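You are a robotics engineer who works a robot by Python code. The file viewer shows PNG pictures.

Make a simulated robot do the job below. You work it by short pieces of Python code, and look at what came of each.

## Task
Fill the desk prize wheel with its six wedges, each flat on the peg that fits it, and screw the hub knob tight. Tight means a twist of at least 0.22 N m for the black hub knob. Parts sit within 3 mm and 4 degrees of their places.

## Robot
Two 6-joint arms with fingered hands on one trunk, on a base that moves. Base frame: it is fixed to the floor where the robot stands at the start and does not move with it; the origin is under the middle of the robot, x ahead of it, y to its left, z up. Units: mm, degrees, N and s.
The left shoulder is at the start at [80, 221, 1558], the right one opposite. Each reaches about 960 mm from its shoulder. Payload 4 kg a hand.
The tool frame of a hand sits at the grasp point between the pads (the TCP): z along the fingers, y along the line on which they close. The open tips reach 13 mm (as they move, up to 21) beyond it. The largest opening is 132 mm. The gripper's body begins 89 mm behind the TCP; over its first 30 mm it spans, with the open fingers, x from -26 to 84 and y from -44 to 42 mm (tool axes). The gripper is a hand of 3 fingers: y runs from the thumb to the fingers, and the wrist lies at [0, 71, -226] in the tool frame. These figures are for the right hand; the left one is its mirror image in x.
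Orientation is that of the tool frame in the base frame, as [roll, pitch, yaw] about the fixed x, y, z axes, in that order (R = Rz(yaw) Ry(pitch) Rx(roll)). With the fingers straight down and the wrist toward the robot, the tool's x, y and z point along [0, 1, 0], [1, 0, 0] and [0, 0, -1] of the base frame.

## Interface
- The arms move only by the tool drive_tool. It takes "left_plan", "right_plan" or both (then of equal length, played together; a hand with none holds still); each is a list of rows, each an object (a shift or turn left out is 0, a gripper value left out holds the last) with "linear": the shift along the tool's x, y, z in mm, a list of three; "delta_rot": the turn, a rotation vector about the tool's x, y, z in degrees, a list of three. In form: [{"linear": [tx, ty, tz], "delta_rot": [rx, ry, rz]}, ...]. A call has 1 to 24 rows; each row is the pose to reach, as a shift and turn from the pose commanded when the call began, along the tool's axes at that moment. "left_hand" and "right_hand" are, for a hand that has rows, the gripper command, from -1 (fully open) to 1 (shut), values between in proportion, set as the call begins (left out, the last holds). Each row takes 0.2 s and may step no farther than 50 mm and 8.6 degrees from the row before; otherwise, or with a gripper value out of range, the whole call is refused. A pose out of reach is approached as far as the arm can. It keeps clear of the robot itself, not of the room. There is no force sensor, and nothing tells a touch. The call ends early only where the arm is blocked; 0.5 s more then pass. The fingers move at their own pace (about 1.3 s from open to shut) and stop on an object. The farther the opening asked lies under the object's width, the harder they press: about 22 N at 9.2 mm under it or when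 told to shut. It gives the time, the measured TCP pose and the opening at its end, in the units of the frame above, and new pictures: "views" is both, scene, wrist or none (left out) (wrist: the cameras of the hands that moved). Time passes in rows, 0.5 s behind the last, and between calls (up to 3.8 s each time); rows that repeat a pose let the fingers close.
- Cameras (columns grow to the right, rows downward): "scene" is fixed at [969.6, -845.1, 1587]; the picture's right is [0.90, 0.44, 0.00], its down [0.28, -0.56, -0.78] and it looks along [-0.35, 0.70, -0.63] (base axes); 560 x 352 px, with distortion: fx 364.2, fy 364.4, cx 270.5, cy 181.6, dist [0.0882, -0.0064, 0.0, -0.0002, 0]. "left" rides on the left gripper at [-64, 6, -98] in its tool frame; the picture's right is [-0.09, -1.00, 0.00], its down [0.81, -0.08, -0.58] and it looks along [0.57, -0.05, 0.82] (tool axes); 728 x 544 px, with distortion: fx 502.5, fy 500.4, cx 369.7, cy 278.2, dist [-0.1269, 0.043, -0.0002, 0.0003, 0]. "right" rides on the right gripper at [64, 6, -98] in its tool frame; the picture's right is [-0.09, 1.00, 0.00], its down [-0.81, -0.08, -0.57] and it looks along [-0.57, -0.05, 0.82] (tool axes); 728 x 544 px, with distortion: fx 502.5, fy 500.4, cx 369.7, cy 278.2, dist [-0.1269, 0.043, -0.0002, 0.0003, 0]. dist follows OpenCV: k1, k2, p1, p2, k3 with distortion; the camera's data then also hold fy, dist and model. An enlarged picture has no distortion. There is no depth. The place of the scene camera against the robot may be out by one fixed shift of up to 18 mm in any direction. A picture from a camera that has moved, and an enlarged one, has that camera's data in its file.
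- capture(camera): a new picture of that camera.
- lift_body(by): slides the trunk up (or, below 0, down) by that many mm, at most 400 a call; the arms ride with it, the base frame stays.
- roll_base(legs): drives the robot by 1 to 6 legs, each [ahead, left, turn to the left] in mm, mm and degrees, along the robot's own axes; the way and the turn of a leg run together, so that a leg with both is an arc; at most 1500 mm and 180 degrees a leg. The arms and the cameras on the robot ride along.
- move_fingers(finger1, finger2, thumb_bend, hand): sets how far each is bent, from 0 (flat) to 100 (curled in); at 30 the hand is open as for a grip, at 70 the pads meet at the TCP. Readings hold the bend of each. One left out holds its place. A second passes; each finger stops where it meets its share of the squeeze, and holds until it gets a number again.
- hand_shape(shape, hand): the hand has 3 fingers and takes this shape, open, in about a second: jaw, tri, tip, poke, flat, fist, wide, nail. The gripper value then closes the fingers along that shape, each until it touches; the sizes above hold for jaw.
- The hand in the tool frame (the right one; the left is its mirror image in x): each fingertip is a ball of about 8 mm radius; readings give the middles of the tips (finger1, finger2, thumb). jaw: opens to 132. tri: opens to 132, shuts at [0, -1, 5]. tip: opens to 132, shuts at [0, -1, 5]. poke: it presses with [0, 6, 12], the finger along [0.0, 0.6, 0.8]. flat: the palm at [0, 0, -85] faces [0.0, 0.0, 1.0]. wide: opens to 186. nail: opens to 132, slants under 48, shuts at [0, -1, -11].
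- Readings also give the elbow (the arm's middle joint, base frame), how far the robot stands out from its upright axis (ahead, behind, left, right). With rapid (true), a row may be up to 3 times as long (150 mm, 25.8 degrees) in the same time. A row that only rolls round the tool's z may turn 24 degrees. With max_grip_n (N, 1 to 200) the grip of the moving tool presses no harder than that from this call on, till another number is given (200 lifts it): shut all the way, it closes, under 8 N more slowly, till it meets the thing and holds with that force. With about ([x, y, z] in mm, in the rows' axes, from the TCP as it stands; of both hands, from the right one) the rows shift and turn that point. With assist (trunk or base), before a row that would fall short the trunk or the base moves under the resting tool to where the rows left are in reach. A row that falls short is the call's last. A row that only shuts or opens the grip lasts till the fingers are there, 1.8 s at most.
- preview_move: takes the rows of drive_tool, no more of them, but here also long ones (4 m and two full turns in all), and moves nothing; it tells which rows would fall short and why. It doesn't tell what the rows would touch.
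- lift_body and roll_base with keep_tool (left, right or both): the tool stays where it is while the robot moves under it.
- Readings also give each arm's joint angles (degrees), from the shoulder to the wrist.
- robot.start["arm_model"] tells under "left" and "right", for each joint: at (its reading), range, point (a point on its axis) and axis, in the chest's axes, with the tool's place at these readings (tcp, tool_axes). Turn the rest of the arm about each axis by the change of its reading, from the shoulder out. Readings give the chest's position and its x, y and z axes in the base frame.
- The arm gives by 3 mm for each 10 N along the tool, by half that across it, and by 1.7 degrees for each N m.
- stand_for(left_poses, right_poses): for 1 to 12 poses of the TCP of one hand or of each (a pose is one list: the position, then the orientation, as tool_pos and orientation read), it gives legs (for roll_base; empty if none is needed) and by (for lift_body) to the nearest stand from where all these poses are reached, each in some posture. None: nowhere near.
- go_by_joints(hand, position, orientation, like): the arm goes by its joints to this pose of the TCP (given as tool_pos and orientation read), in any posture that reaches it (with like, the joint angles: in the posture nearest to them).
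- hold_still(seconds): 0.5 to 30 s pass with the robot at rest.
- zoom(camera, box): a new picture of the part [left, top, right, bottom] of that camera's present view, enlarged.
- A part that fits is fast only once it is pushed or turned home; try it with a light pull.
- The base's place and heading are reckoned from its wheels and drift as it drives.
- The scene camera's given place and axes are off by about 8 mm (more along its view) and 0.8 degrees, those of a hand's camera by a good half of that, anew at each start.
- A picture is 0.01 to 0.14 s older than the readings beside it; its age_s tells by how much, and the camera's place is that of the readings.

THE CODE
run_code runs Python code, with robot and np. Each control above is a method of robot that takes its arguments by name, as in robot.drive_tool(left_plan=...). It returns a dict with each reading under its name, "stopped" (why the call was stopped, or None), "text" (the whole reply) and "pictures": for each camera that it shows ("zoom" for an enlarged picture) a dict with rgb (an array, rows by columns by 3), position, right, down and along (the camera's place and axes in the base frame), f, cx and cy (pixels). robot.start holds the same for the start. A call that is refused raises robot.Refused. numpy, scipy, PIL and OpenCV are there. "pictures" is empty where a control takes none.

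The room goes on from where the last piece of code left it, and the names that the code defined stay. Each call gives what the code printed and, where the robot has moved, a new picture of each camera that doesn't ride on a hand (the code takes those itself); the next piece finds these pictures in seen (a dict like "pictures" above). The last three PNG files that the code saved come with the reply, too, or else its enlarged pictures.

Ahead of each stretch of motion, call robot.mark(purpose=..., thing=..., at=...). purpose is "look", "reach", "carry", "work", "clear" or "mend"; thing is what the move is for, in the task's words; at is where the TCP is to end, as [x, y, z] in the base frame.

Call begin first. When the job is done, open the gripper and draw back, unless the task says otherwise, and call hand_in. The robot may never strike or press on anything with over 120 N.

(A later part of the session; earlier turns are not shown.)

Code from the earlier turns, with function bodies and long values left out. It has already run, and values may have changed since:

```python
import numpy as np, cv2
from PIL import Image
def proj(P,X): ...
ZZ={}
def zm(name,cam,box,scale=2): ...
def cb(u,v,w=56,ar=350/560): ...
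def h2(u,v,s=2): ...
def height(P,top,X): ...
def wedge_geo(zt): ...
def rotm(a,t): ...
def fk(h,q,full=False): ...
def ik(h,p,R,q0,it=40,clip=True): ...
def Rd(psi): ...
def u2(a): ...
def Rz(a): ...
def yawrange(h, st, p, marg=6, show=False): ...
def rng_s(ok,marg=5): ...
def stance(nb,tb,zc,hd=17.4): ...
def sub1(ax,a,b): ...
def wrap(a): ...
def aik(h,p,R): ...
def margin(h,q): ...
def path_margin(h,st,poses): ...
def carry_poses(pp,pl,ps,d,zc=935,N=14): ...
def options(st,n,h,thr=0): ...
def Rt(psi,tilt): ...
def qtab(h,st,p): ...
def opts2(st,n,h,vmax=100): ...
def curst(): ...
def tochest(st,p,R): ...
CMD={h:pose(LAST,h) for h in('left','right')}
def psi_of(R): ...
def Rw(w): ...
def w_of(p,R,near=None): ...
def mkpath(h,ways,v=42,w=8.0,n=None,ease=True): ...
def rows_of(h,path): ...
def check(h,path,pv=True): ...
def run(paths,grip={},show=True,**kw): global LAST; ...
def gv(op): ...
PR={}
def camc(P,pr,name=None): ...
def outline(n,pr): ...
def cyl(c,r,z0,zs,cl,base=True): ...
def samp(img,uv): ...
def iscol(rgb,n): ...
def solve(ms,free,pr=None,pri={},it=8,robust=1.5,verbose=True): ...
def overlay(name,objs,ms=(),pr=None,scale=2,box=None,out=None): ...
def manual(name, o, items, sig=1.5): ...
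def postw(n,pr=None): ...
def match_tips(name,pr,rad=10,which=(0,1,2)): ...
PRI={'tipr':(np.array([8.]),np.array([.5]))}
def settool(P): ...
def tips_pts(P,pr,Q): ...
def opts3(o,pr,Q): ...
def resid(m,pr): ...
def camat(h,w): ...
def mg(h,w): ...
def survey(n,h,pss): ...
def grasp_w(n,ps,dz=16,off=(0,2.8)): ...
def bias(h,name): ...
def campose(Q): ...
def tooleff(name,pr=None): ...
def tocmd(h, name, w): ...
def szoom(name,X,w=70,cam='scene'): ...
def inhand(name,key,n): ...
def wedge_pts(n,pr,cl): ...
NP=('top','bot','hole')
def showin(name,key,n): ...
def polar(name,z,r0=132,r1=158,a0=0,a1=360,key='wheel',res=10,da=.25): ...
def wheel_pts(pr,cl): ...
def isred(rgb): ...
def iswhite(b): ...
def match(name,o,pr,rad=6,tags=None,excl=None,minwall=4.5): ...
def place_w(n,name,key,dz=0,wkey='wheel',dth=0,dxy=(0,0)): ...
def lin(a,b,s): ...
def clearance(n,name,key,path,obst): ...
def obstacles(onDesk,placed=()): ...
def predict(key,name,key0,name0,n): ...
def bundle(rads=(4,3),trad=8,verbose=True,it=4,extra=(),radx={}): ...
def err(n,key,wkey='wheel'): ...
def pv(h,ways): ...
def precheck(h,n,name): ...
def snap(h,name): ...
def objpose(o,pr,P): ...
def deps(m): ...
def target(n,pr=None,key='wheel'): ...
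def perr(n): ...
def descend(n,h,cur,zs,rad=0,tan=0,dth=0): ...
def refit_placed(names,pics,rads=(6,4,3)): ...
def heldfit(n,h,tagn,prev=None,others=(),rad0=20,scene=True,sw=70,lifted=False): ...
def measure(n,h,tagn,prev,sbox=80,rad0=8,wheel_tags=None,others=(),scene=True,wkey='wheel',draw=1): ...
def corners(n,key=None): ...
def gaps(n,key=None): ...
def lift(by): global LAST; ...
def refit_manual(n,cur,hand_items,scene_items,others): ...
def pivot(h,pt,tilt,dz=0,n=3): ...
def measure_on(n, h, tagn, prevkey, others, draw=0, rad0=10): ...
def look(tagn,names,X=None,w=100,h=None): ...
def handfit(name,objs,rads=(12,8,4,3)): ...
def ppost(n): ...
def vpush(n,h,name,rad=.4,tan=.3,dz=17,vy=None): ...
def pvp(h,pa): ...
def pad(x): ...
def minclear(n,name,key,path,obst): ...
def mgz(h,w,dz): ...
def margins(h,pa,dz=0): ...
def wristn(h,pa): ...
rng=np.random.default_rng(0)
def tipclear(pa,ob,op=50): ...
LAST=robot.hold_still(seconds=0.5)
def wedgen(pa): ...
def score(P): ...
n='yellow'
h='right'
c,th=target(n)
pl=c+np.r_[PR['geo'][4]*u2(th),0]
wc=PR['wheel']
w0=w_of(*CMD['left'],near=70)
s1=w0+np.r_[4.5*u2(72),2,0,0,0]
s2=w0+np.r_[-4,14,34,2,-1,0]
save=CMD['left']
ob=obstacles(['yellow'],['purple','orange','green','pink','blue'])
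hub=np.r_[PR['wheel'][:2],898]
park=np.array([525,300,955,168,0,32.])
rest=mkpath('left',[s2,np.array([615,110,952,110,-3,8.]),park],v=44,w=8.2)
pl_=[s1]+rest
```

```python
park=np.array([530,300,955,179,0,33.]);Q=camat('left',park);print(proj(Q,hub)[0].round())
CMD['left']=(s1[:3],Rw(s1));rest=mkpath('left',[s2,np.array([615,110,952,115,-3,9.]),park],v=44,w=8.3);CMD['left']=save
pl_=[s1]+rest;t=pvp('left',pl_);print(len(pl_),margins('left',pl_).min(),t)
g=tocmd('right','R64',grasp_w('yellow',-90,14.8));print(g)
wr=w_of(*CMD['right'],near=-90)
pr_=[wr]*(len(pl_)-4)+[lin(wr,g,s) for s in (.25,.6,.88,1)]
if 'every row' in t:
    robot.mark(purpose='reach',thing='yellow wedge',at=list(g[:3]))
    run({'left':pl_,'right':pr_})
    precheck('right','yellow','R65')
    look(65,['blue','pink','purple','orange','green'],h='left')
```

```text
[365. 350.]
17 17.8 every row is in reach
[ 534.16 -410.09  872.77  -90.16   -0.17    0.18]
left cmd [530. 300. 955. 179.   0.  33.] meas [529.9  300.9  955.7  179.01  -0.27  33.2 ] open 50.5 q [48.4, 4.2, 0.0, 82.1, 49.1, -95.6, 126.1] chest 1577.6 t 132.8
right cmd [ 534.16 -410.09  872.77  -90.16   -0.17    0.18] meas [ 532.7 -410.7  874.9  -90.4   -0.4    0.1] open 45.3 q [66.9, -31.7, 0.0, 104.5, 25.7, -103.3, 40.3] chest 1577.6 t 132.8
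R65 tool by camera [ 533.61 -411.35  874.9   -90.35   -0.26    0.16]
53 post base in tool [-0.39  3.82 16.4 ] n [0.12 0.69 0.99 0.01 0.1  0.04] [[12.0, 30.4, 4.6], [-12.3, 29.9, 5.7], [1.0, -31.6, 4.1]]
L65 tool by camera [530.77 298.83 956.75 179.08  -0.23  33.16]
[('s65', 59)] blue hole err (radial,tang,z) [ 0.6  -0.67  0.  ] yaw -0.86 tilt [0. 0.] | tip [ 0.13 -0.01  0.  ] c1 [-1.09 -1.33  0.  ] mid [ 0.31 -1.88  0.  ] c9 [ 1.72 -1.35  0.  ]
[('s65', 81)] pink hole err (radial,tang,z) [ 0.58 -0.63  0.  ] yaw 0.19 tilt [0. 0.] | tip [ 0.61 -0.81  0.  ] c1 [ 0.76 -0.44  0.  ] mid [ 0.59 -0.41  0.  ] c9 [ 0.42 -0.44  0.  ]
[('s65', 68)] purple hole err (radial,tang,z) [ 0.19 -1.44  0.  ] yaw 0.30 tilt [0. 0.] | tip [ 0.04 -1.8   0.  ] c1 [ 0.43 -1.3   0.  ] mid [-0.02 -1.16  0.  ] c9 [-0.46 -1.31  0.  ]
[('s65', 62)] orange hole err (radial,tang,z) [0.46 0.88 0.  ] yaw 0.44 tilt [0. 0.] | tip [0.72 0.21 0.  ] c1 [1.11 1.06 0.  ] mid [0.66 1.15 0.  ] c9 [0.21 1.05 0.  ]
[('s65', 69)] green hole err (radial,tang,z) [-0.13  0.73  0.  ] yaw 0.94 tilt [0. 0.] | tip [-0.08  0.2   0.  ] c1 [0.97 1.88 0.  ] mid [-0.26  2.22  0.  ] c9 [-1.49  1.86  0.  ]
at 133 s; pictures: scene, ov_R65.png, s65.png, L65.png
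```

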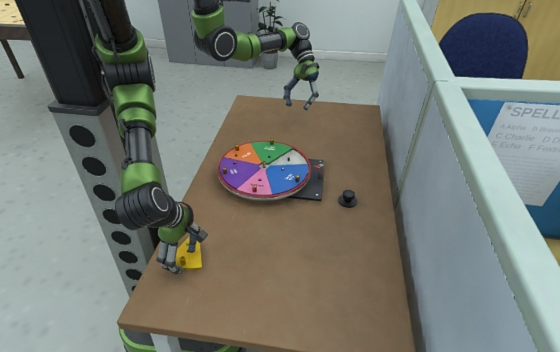

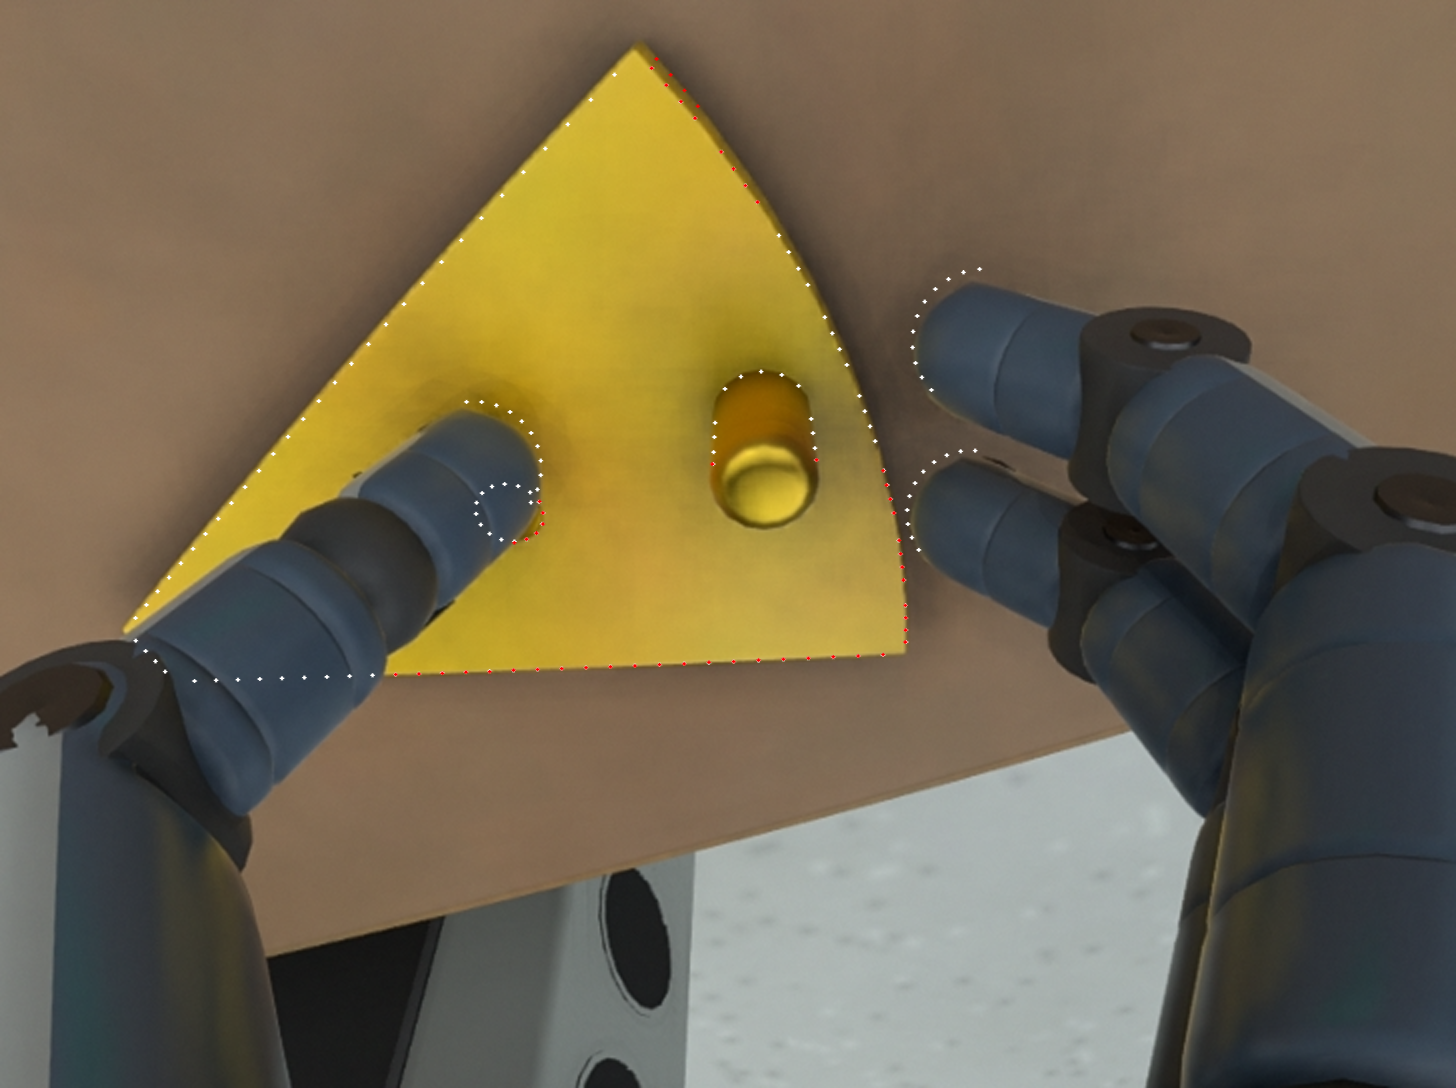

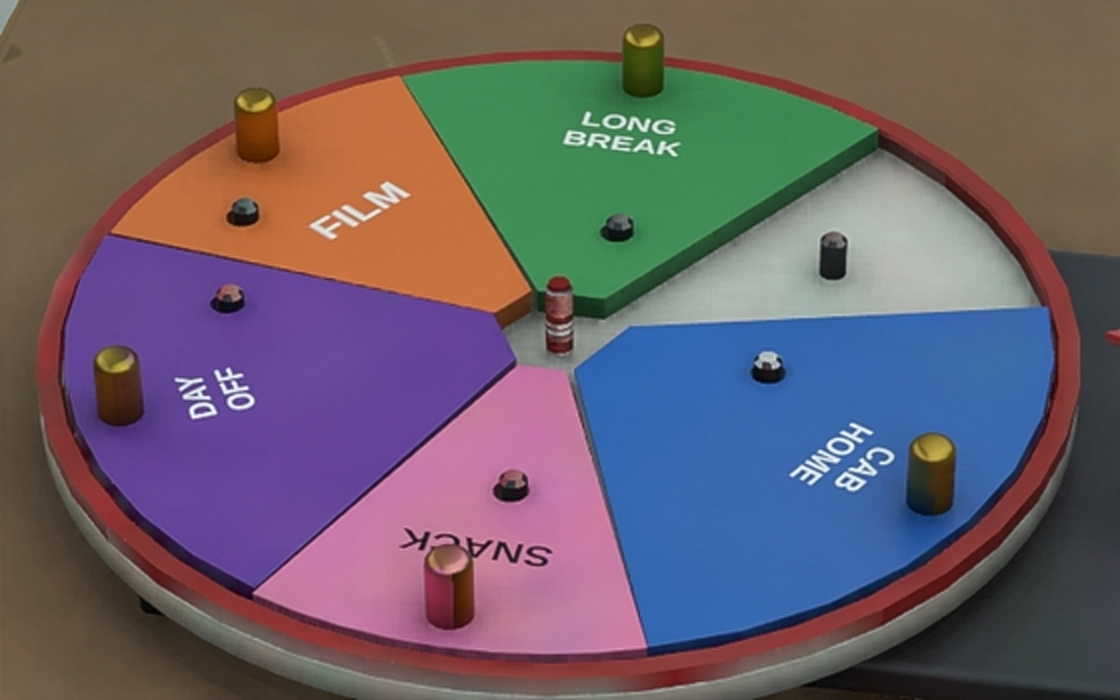

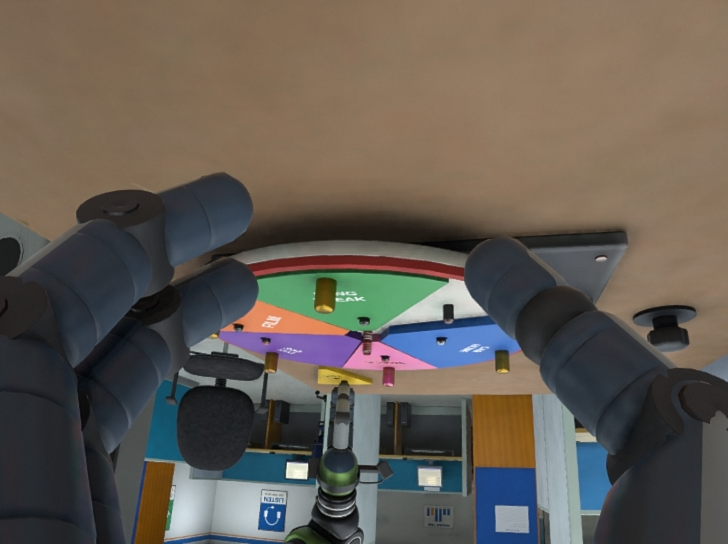

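```python
wr=w_of(*CMD['right'],near=-90)+[0,0,-1.3,0,0,0]
run({'right':[wr]*5},grip={'right':1})
print(LAST['right_fingertips'],LAST['right_bend'])
cur=heldfit('yellow','right',66,sw=50)
```

```text
right cmd [ 534.16 -410.09  871.47  -90.16   -0.17    0.18] meas [ 531.5 -409.7  872.3  -90.2   -0.4    0.2] open 4.0 q [66.9, -31.7, 0.0, 104.1, 25.7, -103.0, 40.1] chest 1577.6 t 134.4
[[11.9, 10.9, 6.4], [-11.9, 10.5, 5.2], [-0.2, -11.3, 4.0]] [68.0, 68.0, 69.0]
R66 tool by camera [ 533.33 -410.64  872.47  -90.3    -0.33    0.18]
[('R66', 'free', 53, 0.08), ('s66', 'free', 26, 0.15)] n [ 1.17  0.69  1.74 -0.02  0.06  0.14] [ 492.92 -293.89  857.88   -6.67    2.08  -71.85]
R66 post base in tool [ 0.6   2.73 18.22] hole [-11.73 -34.24  16.47] normal [7.12 0.31] axis 71.59
at 134 s; pictures: scene, R66.png, s66.png, ov_R66.png
```

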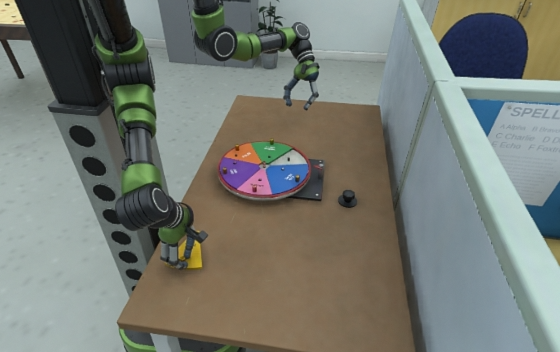

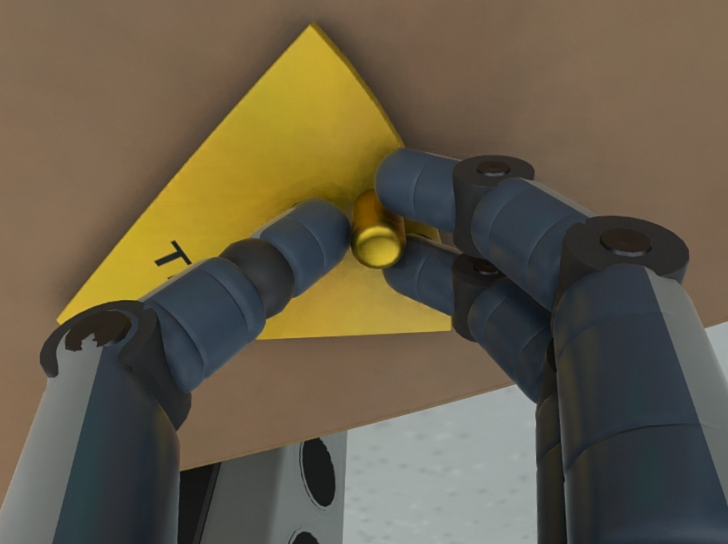

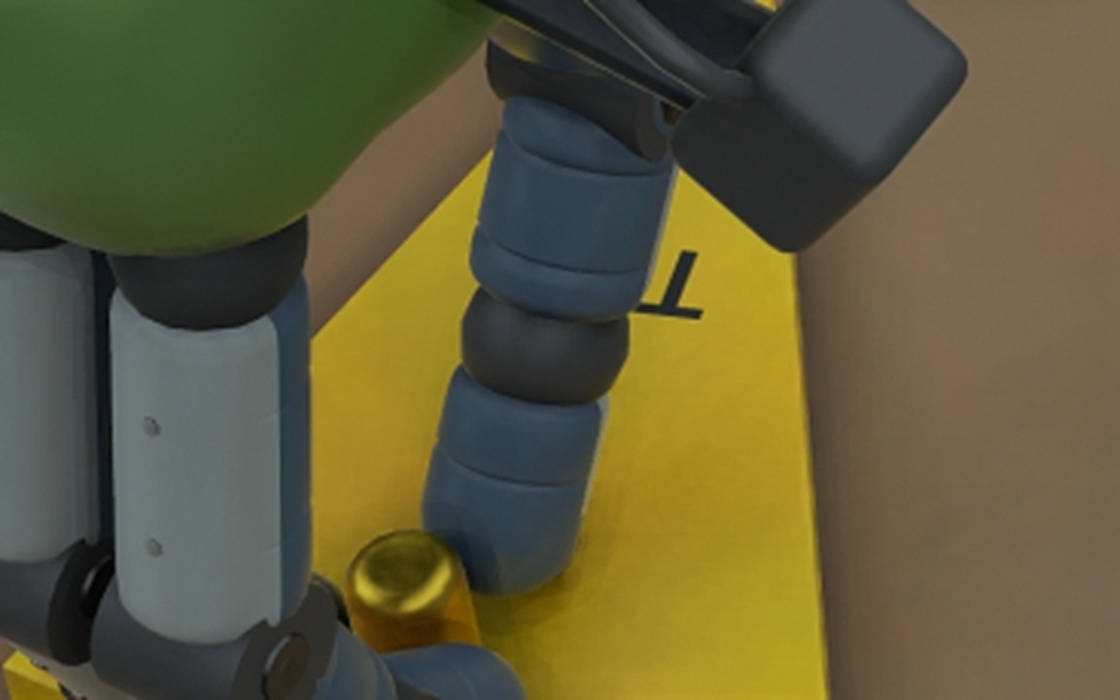

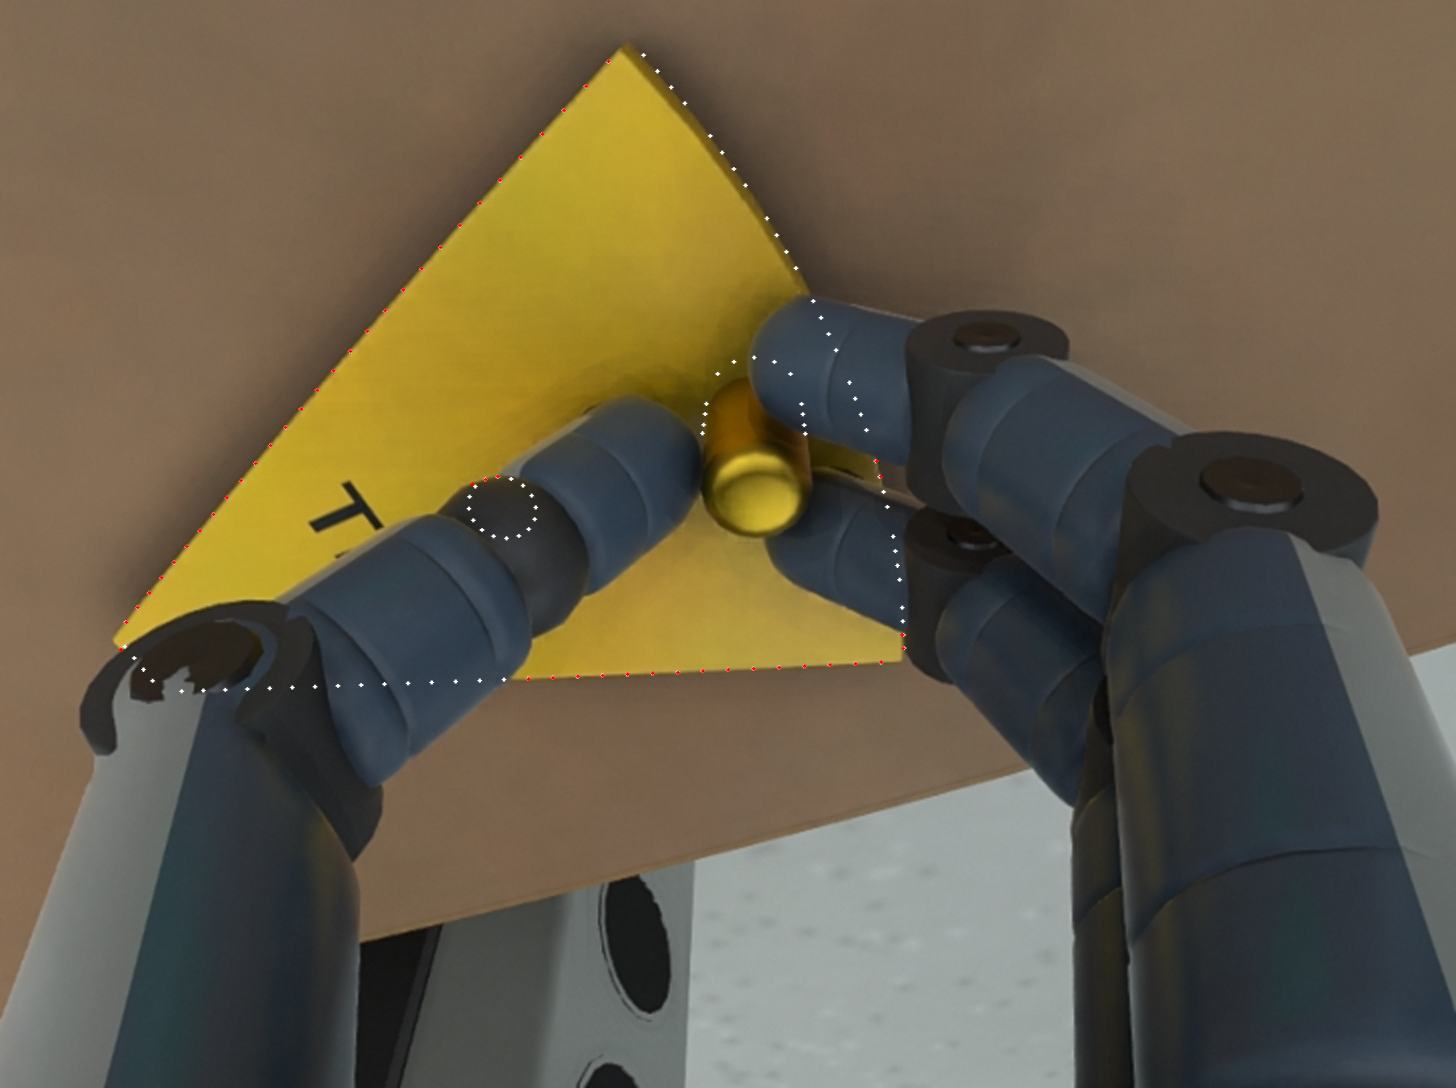

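```python
PR['n_R66'][:]=PR['n_R65'];d=PR['d_yellow'];PR['f66']=np.r_[d[:2],PR['zd'],0,0,d[2]];o=('free','yellow','f66')
for rad in (12,8,4,3):
    m=match('R66',o,PR,rad,NP);m['sig']*=rad/3;solve([m],['f66'],pri={'f66':(np.r_[d[:2],PR['zd'],0,0,d[2]],np.r_[5,5,.3,.3,.3,5])},verbose=False)
print(PR['f66'],len(m['uv']));showin('R66','f66','yellow')
p0=w_of(*CMD['right'],near=-90)
a1=p0+[14,-4,30,3,0,0]
pa=mkpath('right',[p0+[0,0,10,0,0,0],a1],v=18,w=7.5);t=pvp('right',pa);print(len(pa),t)
if 'every row' in t:
    robot.mark(purpose='carry',thing='yellow wedge',at=[622,92,926])
    run({'right':pa});print(LAST['right_fingertips'],LAST['right_bend'])
    cur=heldfit('yellow','right',67,prev=('R66','f66'),rad0=16,sw=55)
```

```text
[ 493.14 -292.86  858.18    0.24   -0.24  -71.88] 65
R66 post base in tool [ 0.46  2.7  13.34] hole [-11.88 -34.31  13.19] normal [-0.13  0.29] axis 71.6
3 every row is in reach
right cmd [ 548.16 -414.09  901.47  -87.16   -0.17    0.18] meas [ 545.9 -414.9  902.6  -87.2   -0.3    0.4] open 1.7 q [63.7, -31.3, 0.0, 109.2, 26.6, -107.7, 42.4] chest 1577.6 t 135.6
[[12.6, 3.0, 2.7], [-12.1, 1.7, 1.9], [0.2, -1.0, -0.4]] [73.0, 73.0, 77.0]
R67 tool by camera [ 545.87 -414.91  902.25  -87.1    -0.24    0.57]
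[('R67', 'free', 21, 0.08), ('s67', 'free', 9, 0.86)] n [-0.98 -0.03 -0.58 -0.01 -0.05 -0.03] [ 506.82 -290.68  878.63    4.71   -2.64  -75.96]
R67 post base in tool [-9.04 -0.42 18.15] hole [-16.54 -38.67  19.75] normal [-4.56 -1.49] axis 78.94
at 136 s; pictures: scene, R67.png, s67.png, ov_R67.png
```

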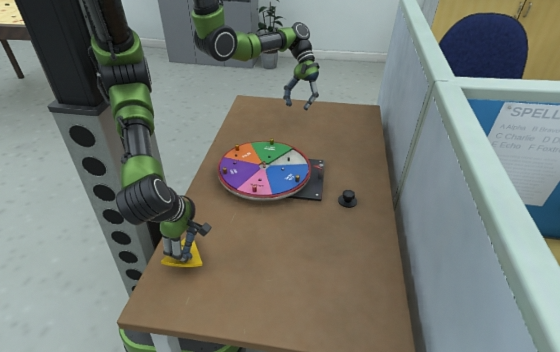

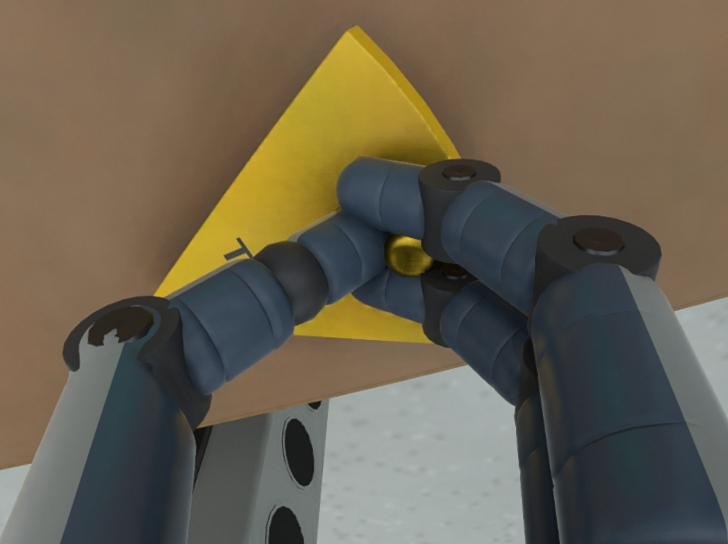

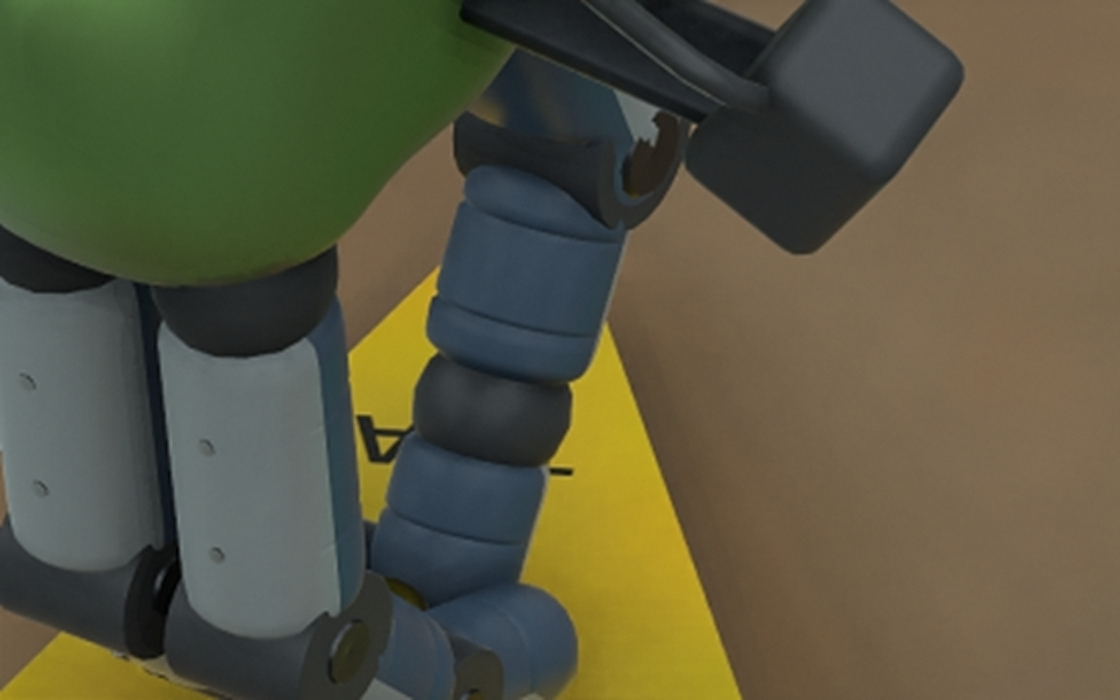

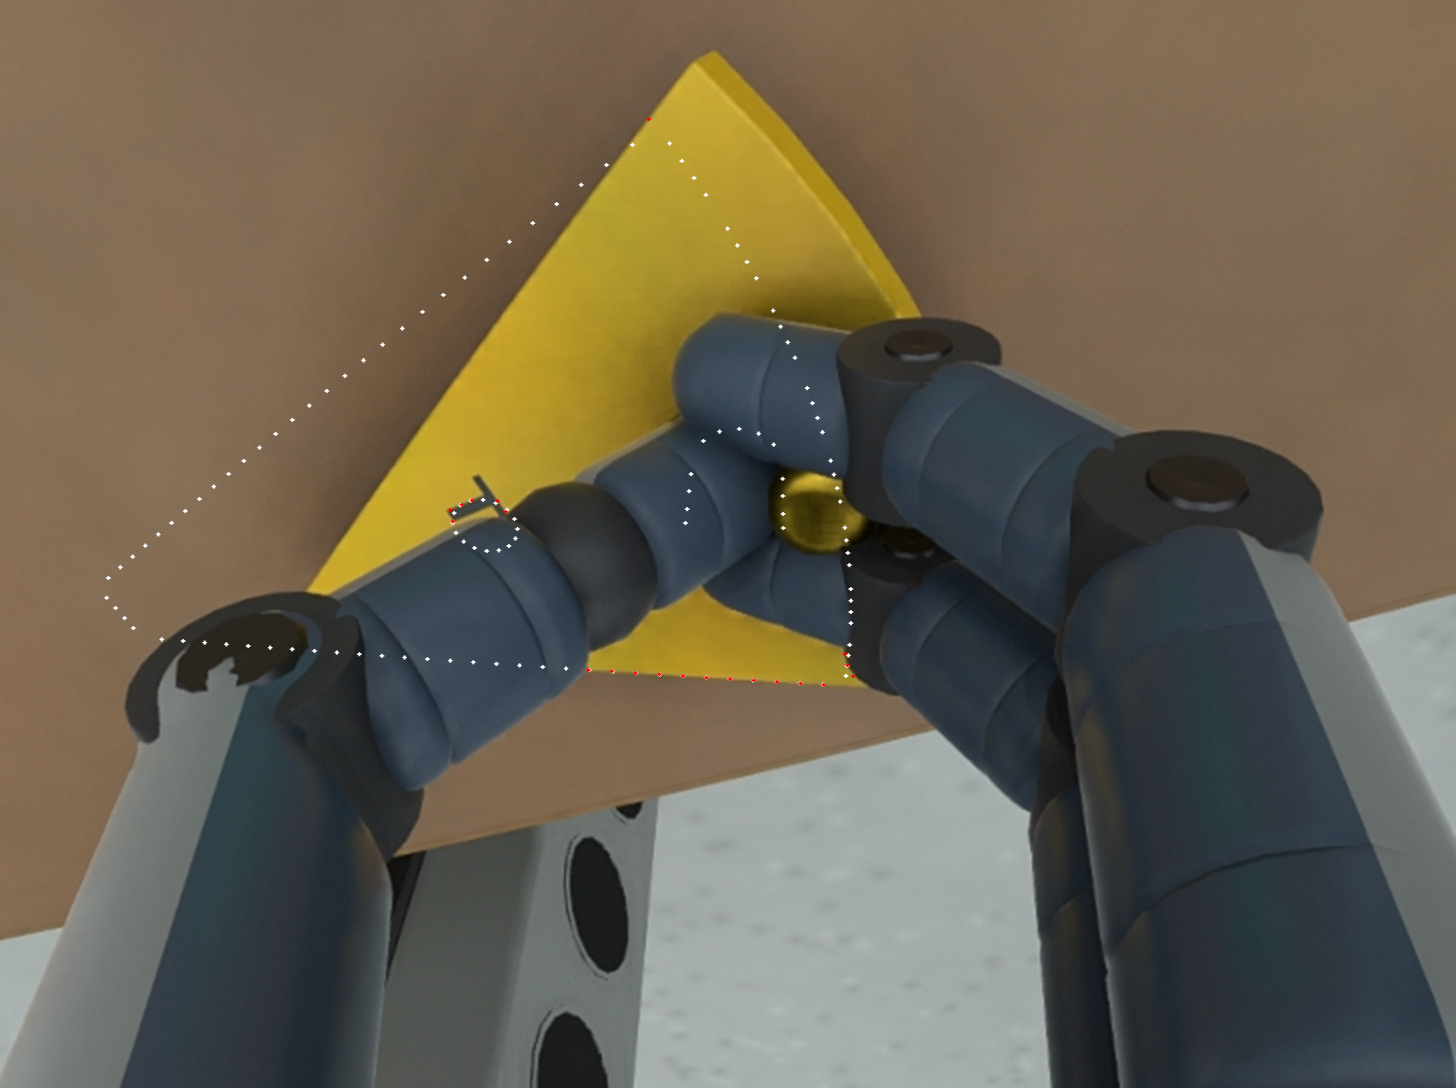

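```python
szoom('s67',np.r_[530,-375,875],70)
QL=camc(ZZ['L65'],PR);u,v=proj(QL,np.r_[530,-375,880])[0];print(u,v)
P=robot.zoom(camera='left',box=[u-55,v-40,u+55,v+42])['pictures']['zoom'];Image.fromarray(P['rgb'][::-1,::-1]).save('lz.png')
```

```text
340.3390149636858 391.9887236311371
at 136 s; pictures: s67.png, lz.png
```

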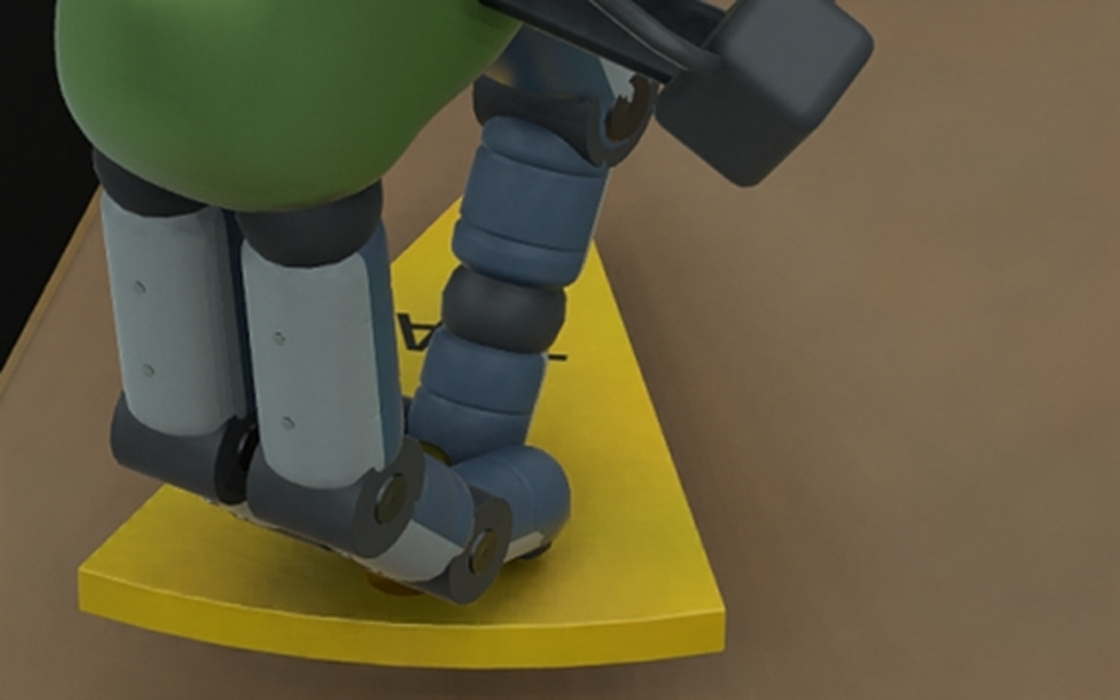

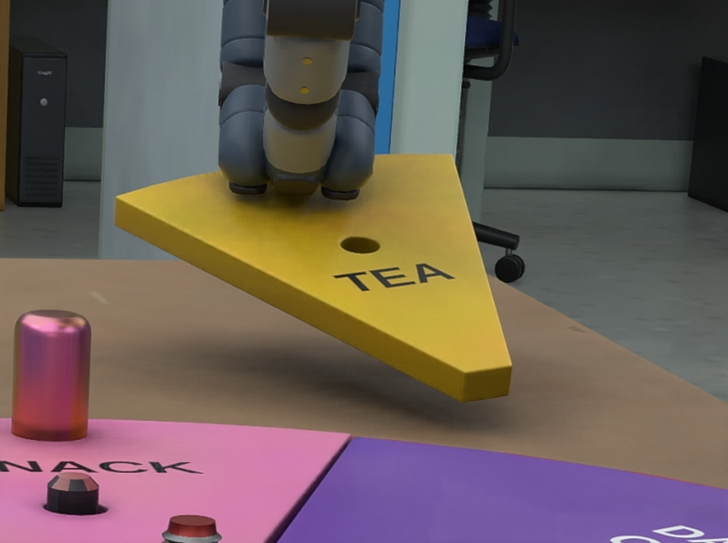

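```python
P=dict(P);P['hand']='left';ZZ['lz67']=P;H,W=P['rgb'].shape[:2];print(H,W)
o=('free','yellow','f67');PR['n_R67'][:]=0;PR['f67']=np.r_[510,-295,865,0,0,-75.]
mm=[manual('R67',o,[(9,347.5,31)]),manual('s67',o,[(k,*h2(u,v)) for k,u,v in [(9,725,610),(1,80,568)]]),
    manual('lz67',o,[(k,W-1-u,H-1-v) for k,u,v in [(9,117,197),(1,450,155),(10,465,372),(0,512,366),('hole',360,244)]],sig=6)]
solve(mm,['f67'],verbose=False);print(PR['f67']);showin('R67','f67','yellow')
L=[('R67',o,NP),('s67',o,NP)]
for rad in(10,6,4,3):
    ms=[match(a,b,PR,rad,c) for a,b,c in L];solve(ms,['f67','n_R67'],pri=PRI,verbose=False)
print([(m['name'],len(m['uv']),round(float(np.median(np.abs(resid(m,PR)))*m['sig']),2)) for m in ms],PR['n_R67'],PR['f67']);showin('R67','f67','yellow')
overlay('R67',[o],ms);overlay('s67',[o],ms)
cur=('R67','f67');wh=place_w('yellow',*cur,24);print(wh,mgz('right',wh,0),mgz('right',place_w('yellow',*cur,0),0))
```

```text
543 728
[ 489.93 -320.2   860.13   -5.21  -14.44  -63.54]
R67 post base in tool [-0.64 14.8  10.52] hole [-16.28 -19.68  19.93] normal [ -0.43 -14.9 ] axis 65.66
[('R67', 65, 0.06), ('s67', 100, 0.1)] [ 1.07 -0.31  1.25 -0.05 -0.01  0.11] [ 488.22 -322.19  860.62   -6.22  -14.59  -62.77]
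R67 post base in tool [-0.01 14.8   8.59] hole [-16.22 -19.39  18.08] normal [  0.12 -15.37] axis 64.67
[614.78  88.53 924.32  27.22  15.56   0.12] (None, None) (None, None)
at 136 s; pictures: ov_R67.png, ov_s67.png
```

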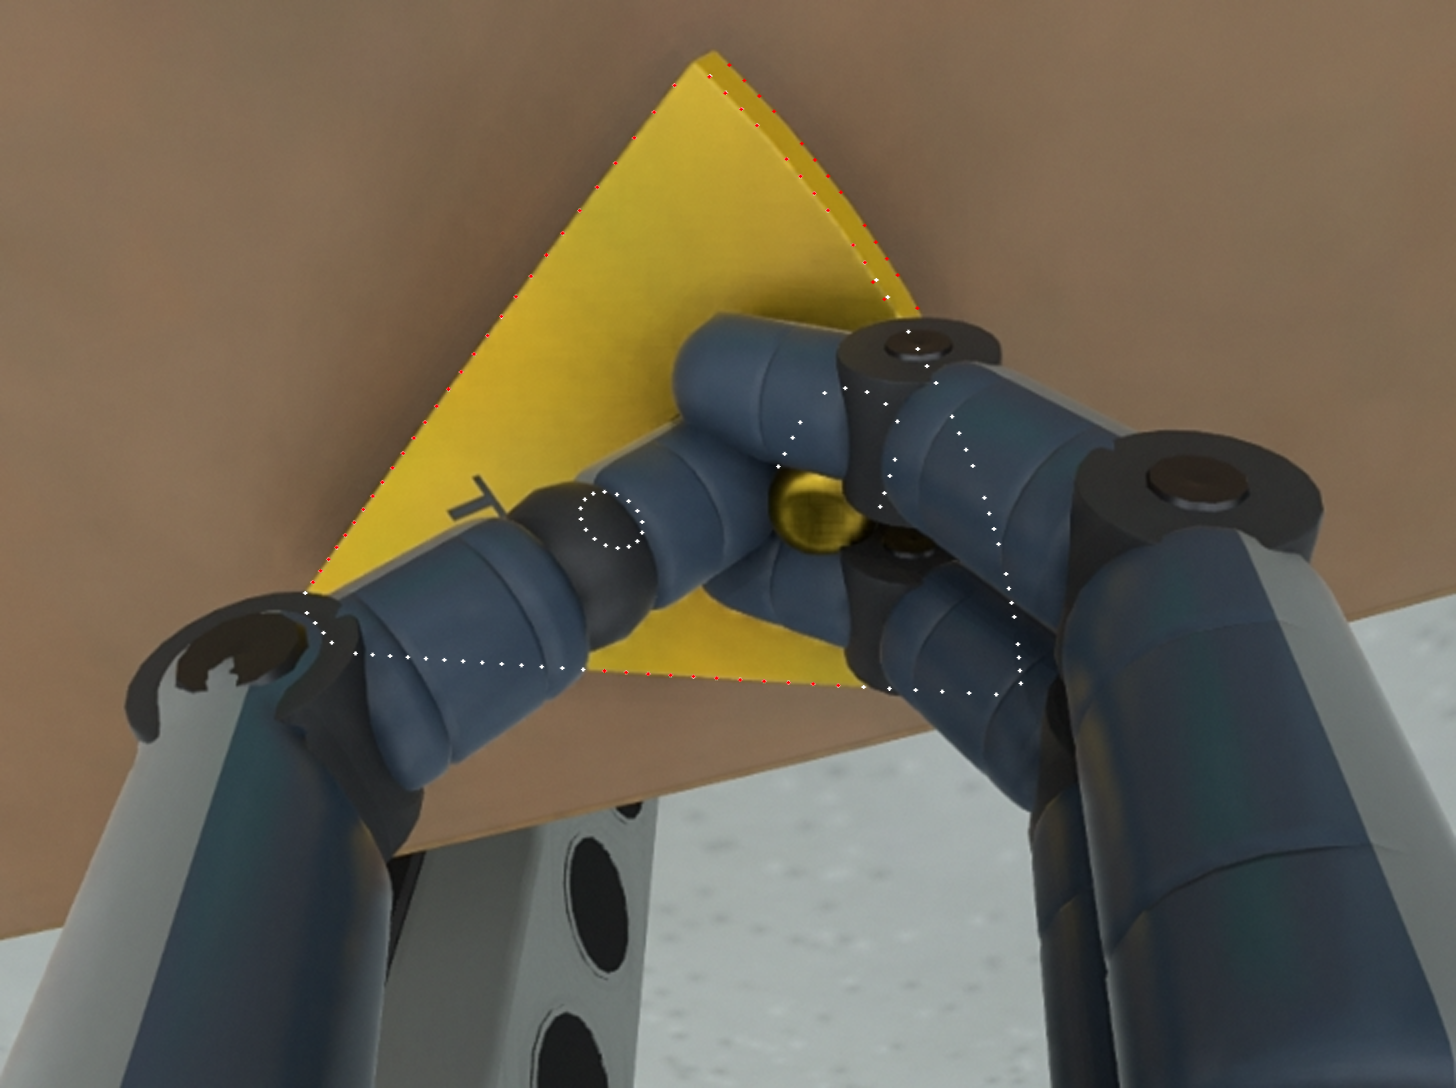

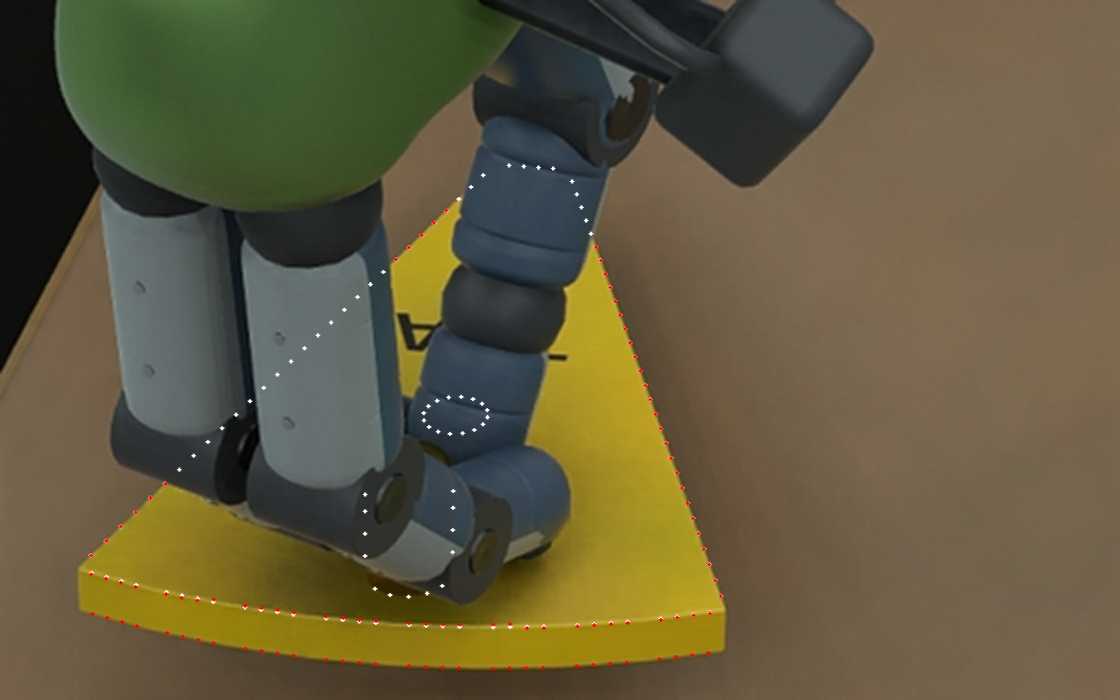

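```python
t_,R_=inhand(*cur,'yellow');V3=np.c_[outline('yellow',PR),np.zeros(11)];Vb=V3-[0,0,7.41]
c,th=target('yellow');holeL=np.r_[PR['h_yellow'],-7.41];peg=c[:2]+Rz(th)[:2,:2]@PR['h_yellow']
def ypose(ps,tx,ty,zt,rad=0,tan=0):
    # hand pose with the underside of the hole over the peg (+rad,+tan) and the tip's underside zt above the wheel's face
    R=Rw(np.r_[0,0,0,ps,tx,ty]);hh=R@(t_+R_@holeL);low=min((R@(t_+R_@v))[2] for v in Vb)
    return np.r_[peg+rad*u2(th)+tan*u2(th+90)-hh[:2],PR['wheel'][2]+zt-low,ps,tx,ty]
for tx in (-4,0,2,4,6,8):
    print('tilt',tx,[(zt,ypose(27,tx,0,zt)[2].round(),*[ (m,None if q is None else q[2]) for m,q in [mgz('right',ypose(27,tx,0,zt),0)]]) for zt in (20,12,0)],'seat',[(m,None if q is None else q[2]) for m,q in [mgz('right',np.r_[616,89,899,27,tx,0],0)]])
for dz in (-12,-24):
  for tx in (4,6,8,10):
    print('dz',dz,'tilt',tx,[(zt,*[ (m,None if q is None else q[2]) for m,q in [mgz('right',ypose(27,tx,0,zt),dz)]]) for zt in (20,12,0)],'seat',[(m,None if q is None else q[2]) for m,q in [mgz('right',np.r_[616,89,899,27,tx,0],dz)]])
```

```text
tilt -4 [(20, np.float64(949.0), (3.1, np.float64(59.0))), (12, np.float64(941.0), (4.6, np.float64(57.0))), (0, np.float64(929.0), (6.9, np.float64(53.0)))] seat [(14.4, np.float64(40.0))]
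tilt 0 [(20, np.float64(943.0), (3.2, np.float64(51.0))), (12, np.float64(935.0), (4.8, np.float64(49.0))), (0, np.float64(923.0), (7.4, np.float64(45.0)))] seat [(15.2, np.float64(30.0))]
tilt 2 [(20, np.float64(940.0), (3.5, np.float64(47.0))), (12, np.float64(932.0), (5.3, np.float64(44.0))), (0, np.float64(920.0), (8.2, np.float64(39.0)))] seat [(17.3, np.float64(22.0))]
tilt 4 [(20, np.float64(937.0), (4.3, np.float64(41.0))), (12, np.float64(929.0), (6.3, np.float64(38.0))), (0, np.float64(917.0), (9.8, np.float64(32.0)))] seat [(None, None)]
tilt 6 [(20, np.float64(934.0), (5.6, np.float64(35.0))), (12, np.float64(926.0), (8.1, np.float64(30.0))), (0, np.float64(914.0), (13.6, np.float64(20.0)))] seat [(None, None)]
tilt 8 [(20, np.float64(931.0), (8.2, np.float64(25.0))), (12, np.float64(923.0), (None, None)), (0, np.float64(911.0), (None, None))] seat [(None, None)]
dz -12 tilt 4 [(20, (1.5, np.float64(46.0))), (12, (3.3, np.float64(43.0))), (0, (6.3, np.float64(38.0)))] seat [(14.0, np.float64(23.0))]
dz -12 tilt 6 [(20, (2.4, np.float64(40.0))), (12, (4.4, np.float64(37.0))), (0, (8.1, np.float64(30.0)))] seat [(None, None)]
dz -12 tilt 8 [(20, (3.9, np.float64(33.0))), (12, (6.6, np.float64(28.0))), (0, (None, None))] seat [(None, None)]
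dz -12 tilt 10 [(20, (7.4, np.float64(22.0))), (12, (None, None)), (0, (None, None))] seat [(None, None)]
dz -24 tilt 4 [(20, (-0.9, np.float64(49.0))), (12, (0.7, np.float64(47.0))), (0, (3.3, np.float64(43.0)))] seat [(9.1, np.float64(32.0))]
dz -24 tilt 6 [(20, (-0.3, np.float64(44.0))), (12, (1.5, np.float64(42.0))), (0, (4.4, np.float64(37.0)))] seat [(10.9, np.float64(24.0))]
dz -24 tilt 8 [(20, (0.7, np.float64(39.0))), (12, (2.8, np.float64(35.0))), (0, (6.6, np.float64(28.0)))] seat [(None, None)]
dz -24 tilt 10 [(20, (2.5, np.float64(31.0))), (12, (5.4, np.float64(26.0))), (0, (None, None))] seat [(None, None)]
at 136 s; pictures: none, as the robot has not moved
```

```python
ob=obstacles([],['purple','orange','green','pink','blue'])
end=ypose(27.2,4,0,18,rad=1.0);print(end,mgz('right',end,0))
gg=np.array([[r*np.cos(a),r*np.sin(a),-7.41] for r in np.linspace(18,140,22) for a in np.radians(np.linspace(-20,20,11))])@R_.T+t_
OB=np.array(list(ob.values()))
def mc(pa):
    out=[]
    for x in pa:
        X=gg@Rw(x).T+x[:3];dd=np.hypot(X[:,None,0]-OB[:,0],X[:,None,1]-OB[:,1])-OB[:,2]
        dzv=X[:,None,2]-OB[:,3];cl=np.where(dd<0,dzv,np.hypot(dd,np.maximum(dzv,0)))
        out.append(min(cl.min(),X[:,2].min()-850.6))
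    return np.array(out)
def dense(pa,k=2):
    return [lin(a,b,s) for a,b in zip(pa[:-1],pa[1:]) for s in np.arange(k)/k]+[pa[-1]]
def score(P):
    pa=mkpath('right',list(P)+[end],v=38,w=7.6);ms=[mgz('right',x,0) for x in pa]
    if any(m is None for m,q in ms):return (-99,)
    m=min(m for m,q in ms);el=min(q[2] for m_,q in ms);wn=wristn('right',pa).max()
    cc=mc(dense(pa));cl=cc[2:-3].min();A=np.array(pa)
    ln=np.linalg.norm(np.diff(A[:,:3],axis=0),axis=1).sum();rough=np.abs(np.diff(A[:,:3],2,axis=0)).sum()+2*np.abs(np.diff(A[:,3:],2,axis=0)).sum()
    pen=max(np.linalg.norm(P[0][:2]-[660,-428])-25,0)*.3+max(685-P[1][0],0)*.3
    return 1.5*min(m,4.3)+0.6*min(cl,16)-0.3*len(pa)+0.3*min(el,28)-max(wn-878,0)-0.01*ln-0.02*rough-pen,m,cl,el,wn,len(pa),ln
P=np.array([[660,-425,925,-75,5,0],[695,-220,955,-48,6,0],[670,-20,965,-10,3,0],[640,80,945,20,3,0]],float);sb=score(P);print(sb)
for it in range(1500):
    Q=P+rng.normal(size=P.shape)*[10,14,3,4,1.2,1.]*(rng.random(P.shape)<.25);s=score(Q)
    if s[0]>sb[0]:P,sb=Q,s
print(sb);print(P.round(1))
pa=mkpath('right',list(P)+[end],v=38,w=7.6)
for x,m_,c_ in zip(pa,margins('right',pa),mc(pa)):print(x.round(1),m_,round(c_,1))
print(pvp('right',pa[:24]))
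```

```text
[611.45  87.33 935.37  27.2    4.     0.  ] (4.9, array([ -45.,   34.,   40.,   25., -110.,   36.]))
(np.float64(-3.0476749920111397), -3.0, np.float64(18.517172882813725), np.float64(40.0), np.float64(778.0464183933793), 21, np.float64(649.8180468194696))
(np.float64(8.92499278679046), 4.3, np.float64(16.139905169589497), np.float64(40.0), np.float64(765.5193802585736), 20, np.float64(617.7678955551257))
[[ 650.3 -406.7  928.5  -83.6   -0.     1.3]
 [ 703.6 -185.4  952.7  -45.1    1.3    2.4]
 [ 662.6    5.2  951.    -4.5    1.5    1.4]
 [ 623.7   83.6  942.    20.5    3.8    0.7]]
[ 567.9 -413.9  906.4  -87.    -0.2    0.4] 8.4 12.1
[ 603.7 -412.4  915.4  -86.3   -0.1    0.7] 8.9 20.9
[ 639.2 -408.9  924.9  -84.6   -0.1    1.1] 8.7 30.2
[ 666.5 -389.5  935.1  -79.8    0.2    1.6] 8.1 40.4
[ 679.7 -355.5  941.   -74.     0.4    1.8] 8.7 46.5
[ 688.6 -319.9  945.1  -68.1    0.7    2. ] 9.3 50.8
[ 695.1 -283.6  948.3  -62.2    0.9    2.2] 9.7 54.3
[ 699.9 -247.1  950.7  -56.1    1.1    2.3] 9.9 56.9
[ 702.9 -210.3  952.3  -49.7    1.3    2.3] 9.7 37.9
[ 703.3 -173.3  952.7  -42.8    1.3    2.4] 9.2 22.6
[ 699.7 -136.5  952.6  -35.7    1.4    2.3] 8.6 22.0
[ 693.  -100.2  952.4  -28.4    1.4    2.1] 7.8 21.9
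[684.3 -64.8 952.  -21.    1.4   1.9] 6.9 17.8
[674.6 -31.6 951.6 -13.7   1.4   1.7] 6.0 20.1
[664.8  -1.4 951.1  -6.3   1.5   1.5] 5.1 21.2
[655.   27.  950.1   1.1   1.8   1.3] 4.4 20.8
[643.8  55.  947.9   8.5   2.6   1.1] 4.3 18.1
[631.6  76.4 944.6  15.8   3.5   0.9] 4.6 18.1
[618.9  85.7 939.9  23.2   3.9   0.5] 4.7 14.2
[611.5  87.3 935.4  27.2   4.    0. ] 4.9 10.2
right hand would fall short: row 1, 2, 3, 4, 5, 6, 7, 8, 9, 10, 11, 12, 13, 14, 15, 16, 17, 18, 19, 20 (row 1: the arm would meet the robot's body; short by 4.0 mm and 0.0 degrees; another posture of the arm reaches the last pose; with assist the robot looks for a place from which the rows are in reach)
at 136 s; pictures: scene
```

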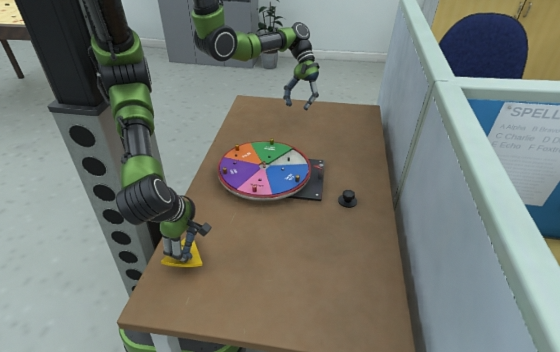

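```python
for A,B in [([665,-432,915,-84,4,0],[712,-200,948,-48,2,2]),([670,-435,912,-86,6,0],[715,-215,945,-50,3,2]),([690,-425,915,-82,5,0],[715,-200,948,-47,2,2])]:
    PP=[np.array(A,float),np.array(B,float),P[2],P[3]]
    pa=mkpath('right',PP+[end],v=38,w=7.6)
    print(len(pa),margins('right',pa).min(),mc(dense(pa)).round(),pvp('right',pa[:24])[:200])
```

```text
21 3.9 [10. 13. 15. 18. 22. 26. 31. 34. 38. 40. 43. 45. 47. 49. 51. 52. 53. 51.
 39. 28. 21. 19. 20. 20. 20. 20. 16. 17. 19. 21. 21. 21. 21. 19. 18. 19.
 18. 16. 14. 12. 10.] every row is in reach
21 4.1 [10. 13. 15. 18. 21. 25. 29. 33. 36. 39. 41. 43. 46. 47. 49. 51. 52. 53.
 43. 31. 22. 19. 19. 19. 20. 20. 16. 16. 19. 20. 21. 21. 21. 19. 18. 19.
 18. 16. 14. 12. 10.] every row is in reach
21 3.8 [10. 12. 14. 17. 19. 22. 26. 31. 36. 39. 41. 44. 46. 48. 50. 51. 53. 54.
 45. 34. 24. 19. 20. 20. 20. 20. 17. 16. 19. 20. 21. 21. 21. 19. 18. 18.
 18. 16. 14. 12. 10.] every row is in reach
at 136 s; pictures: scene
```

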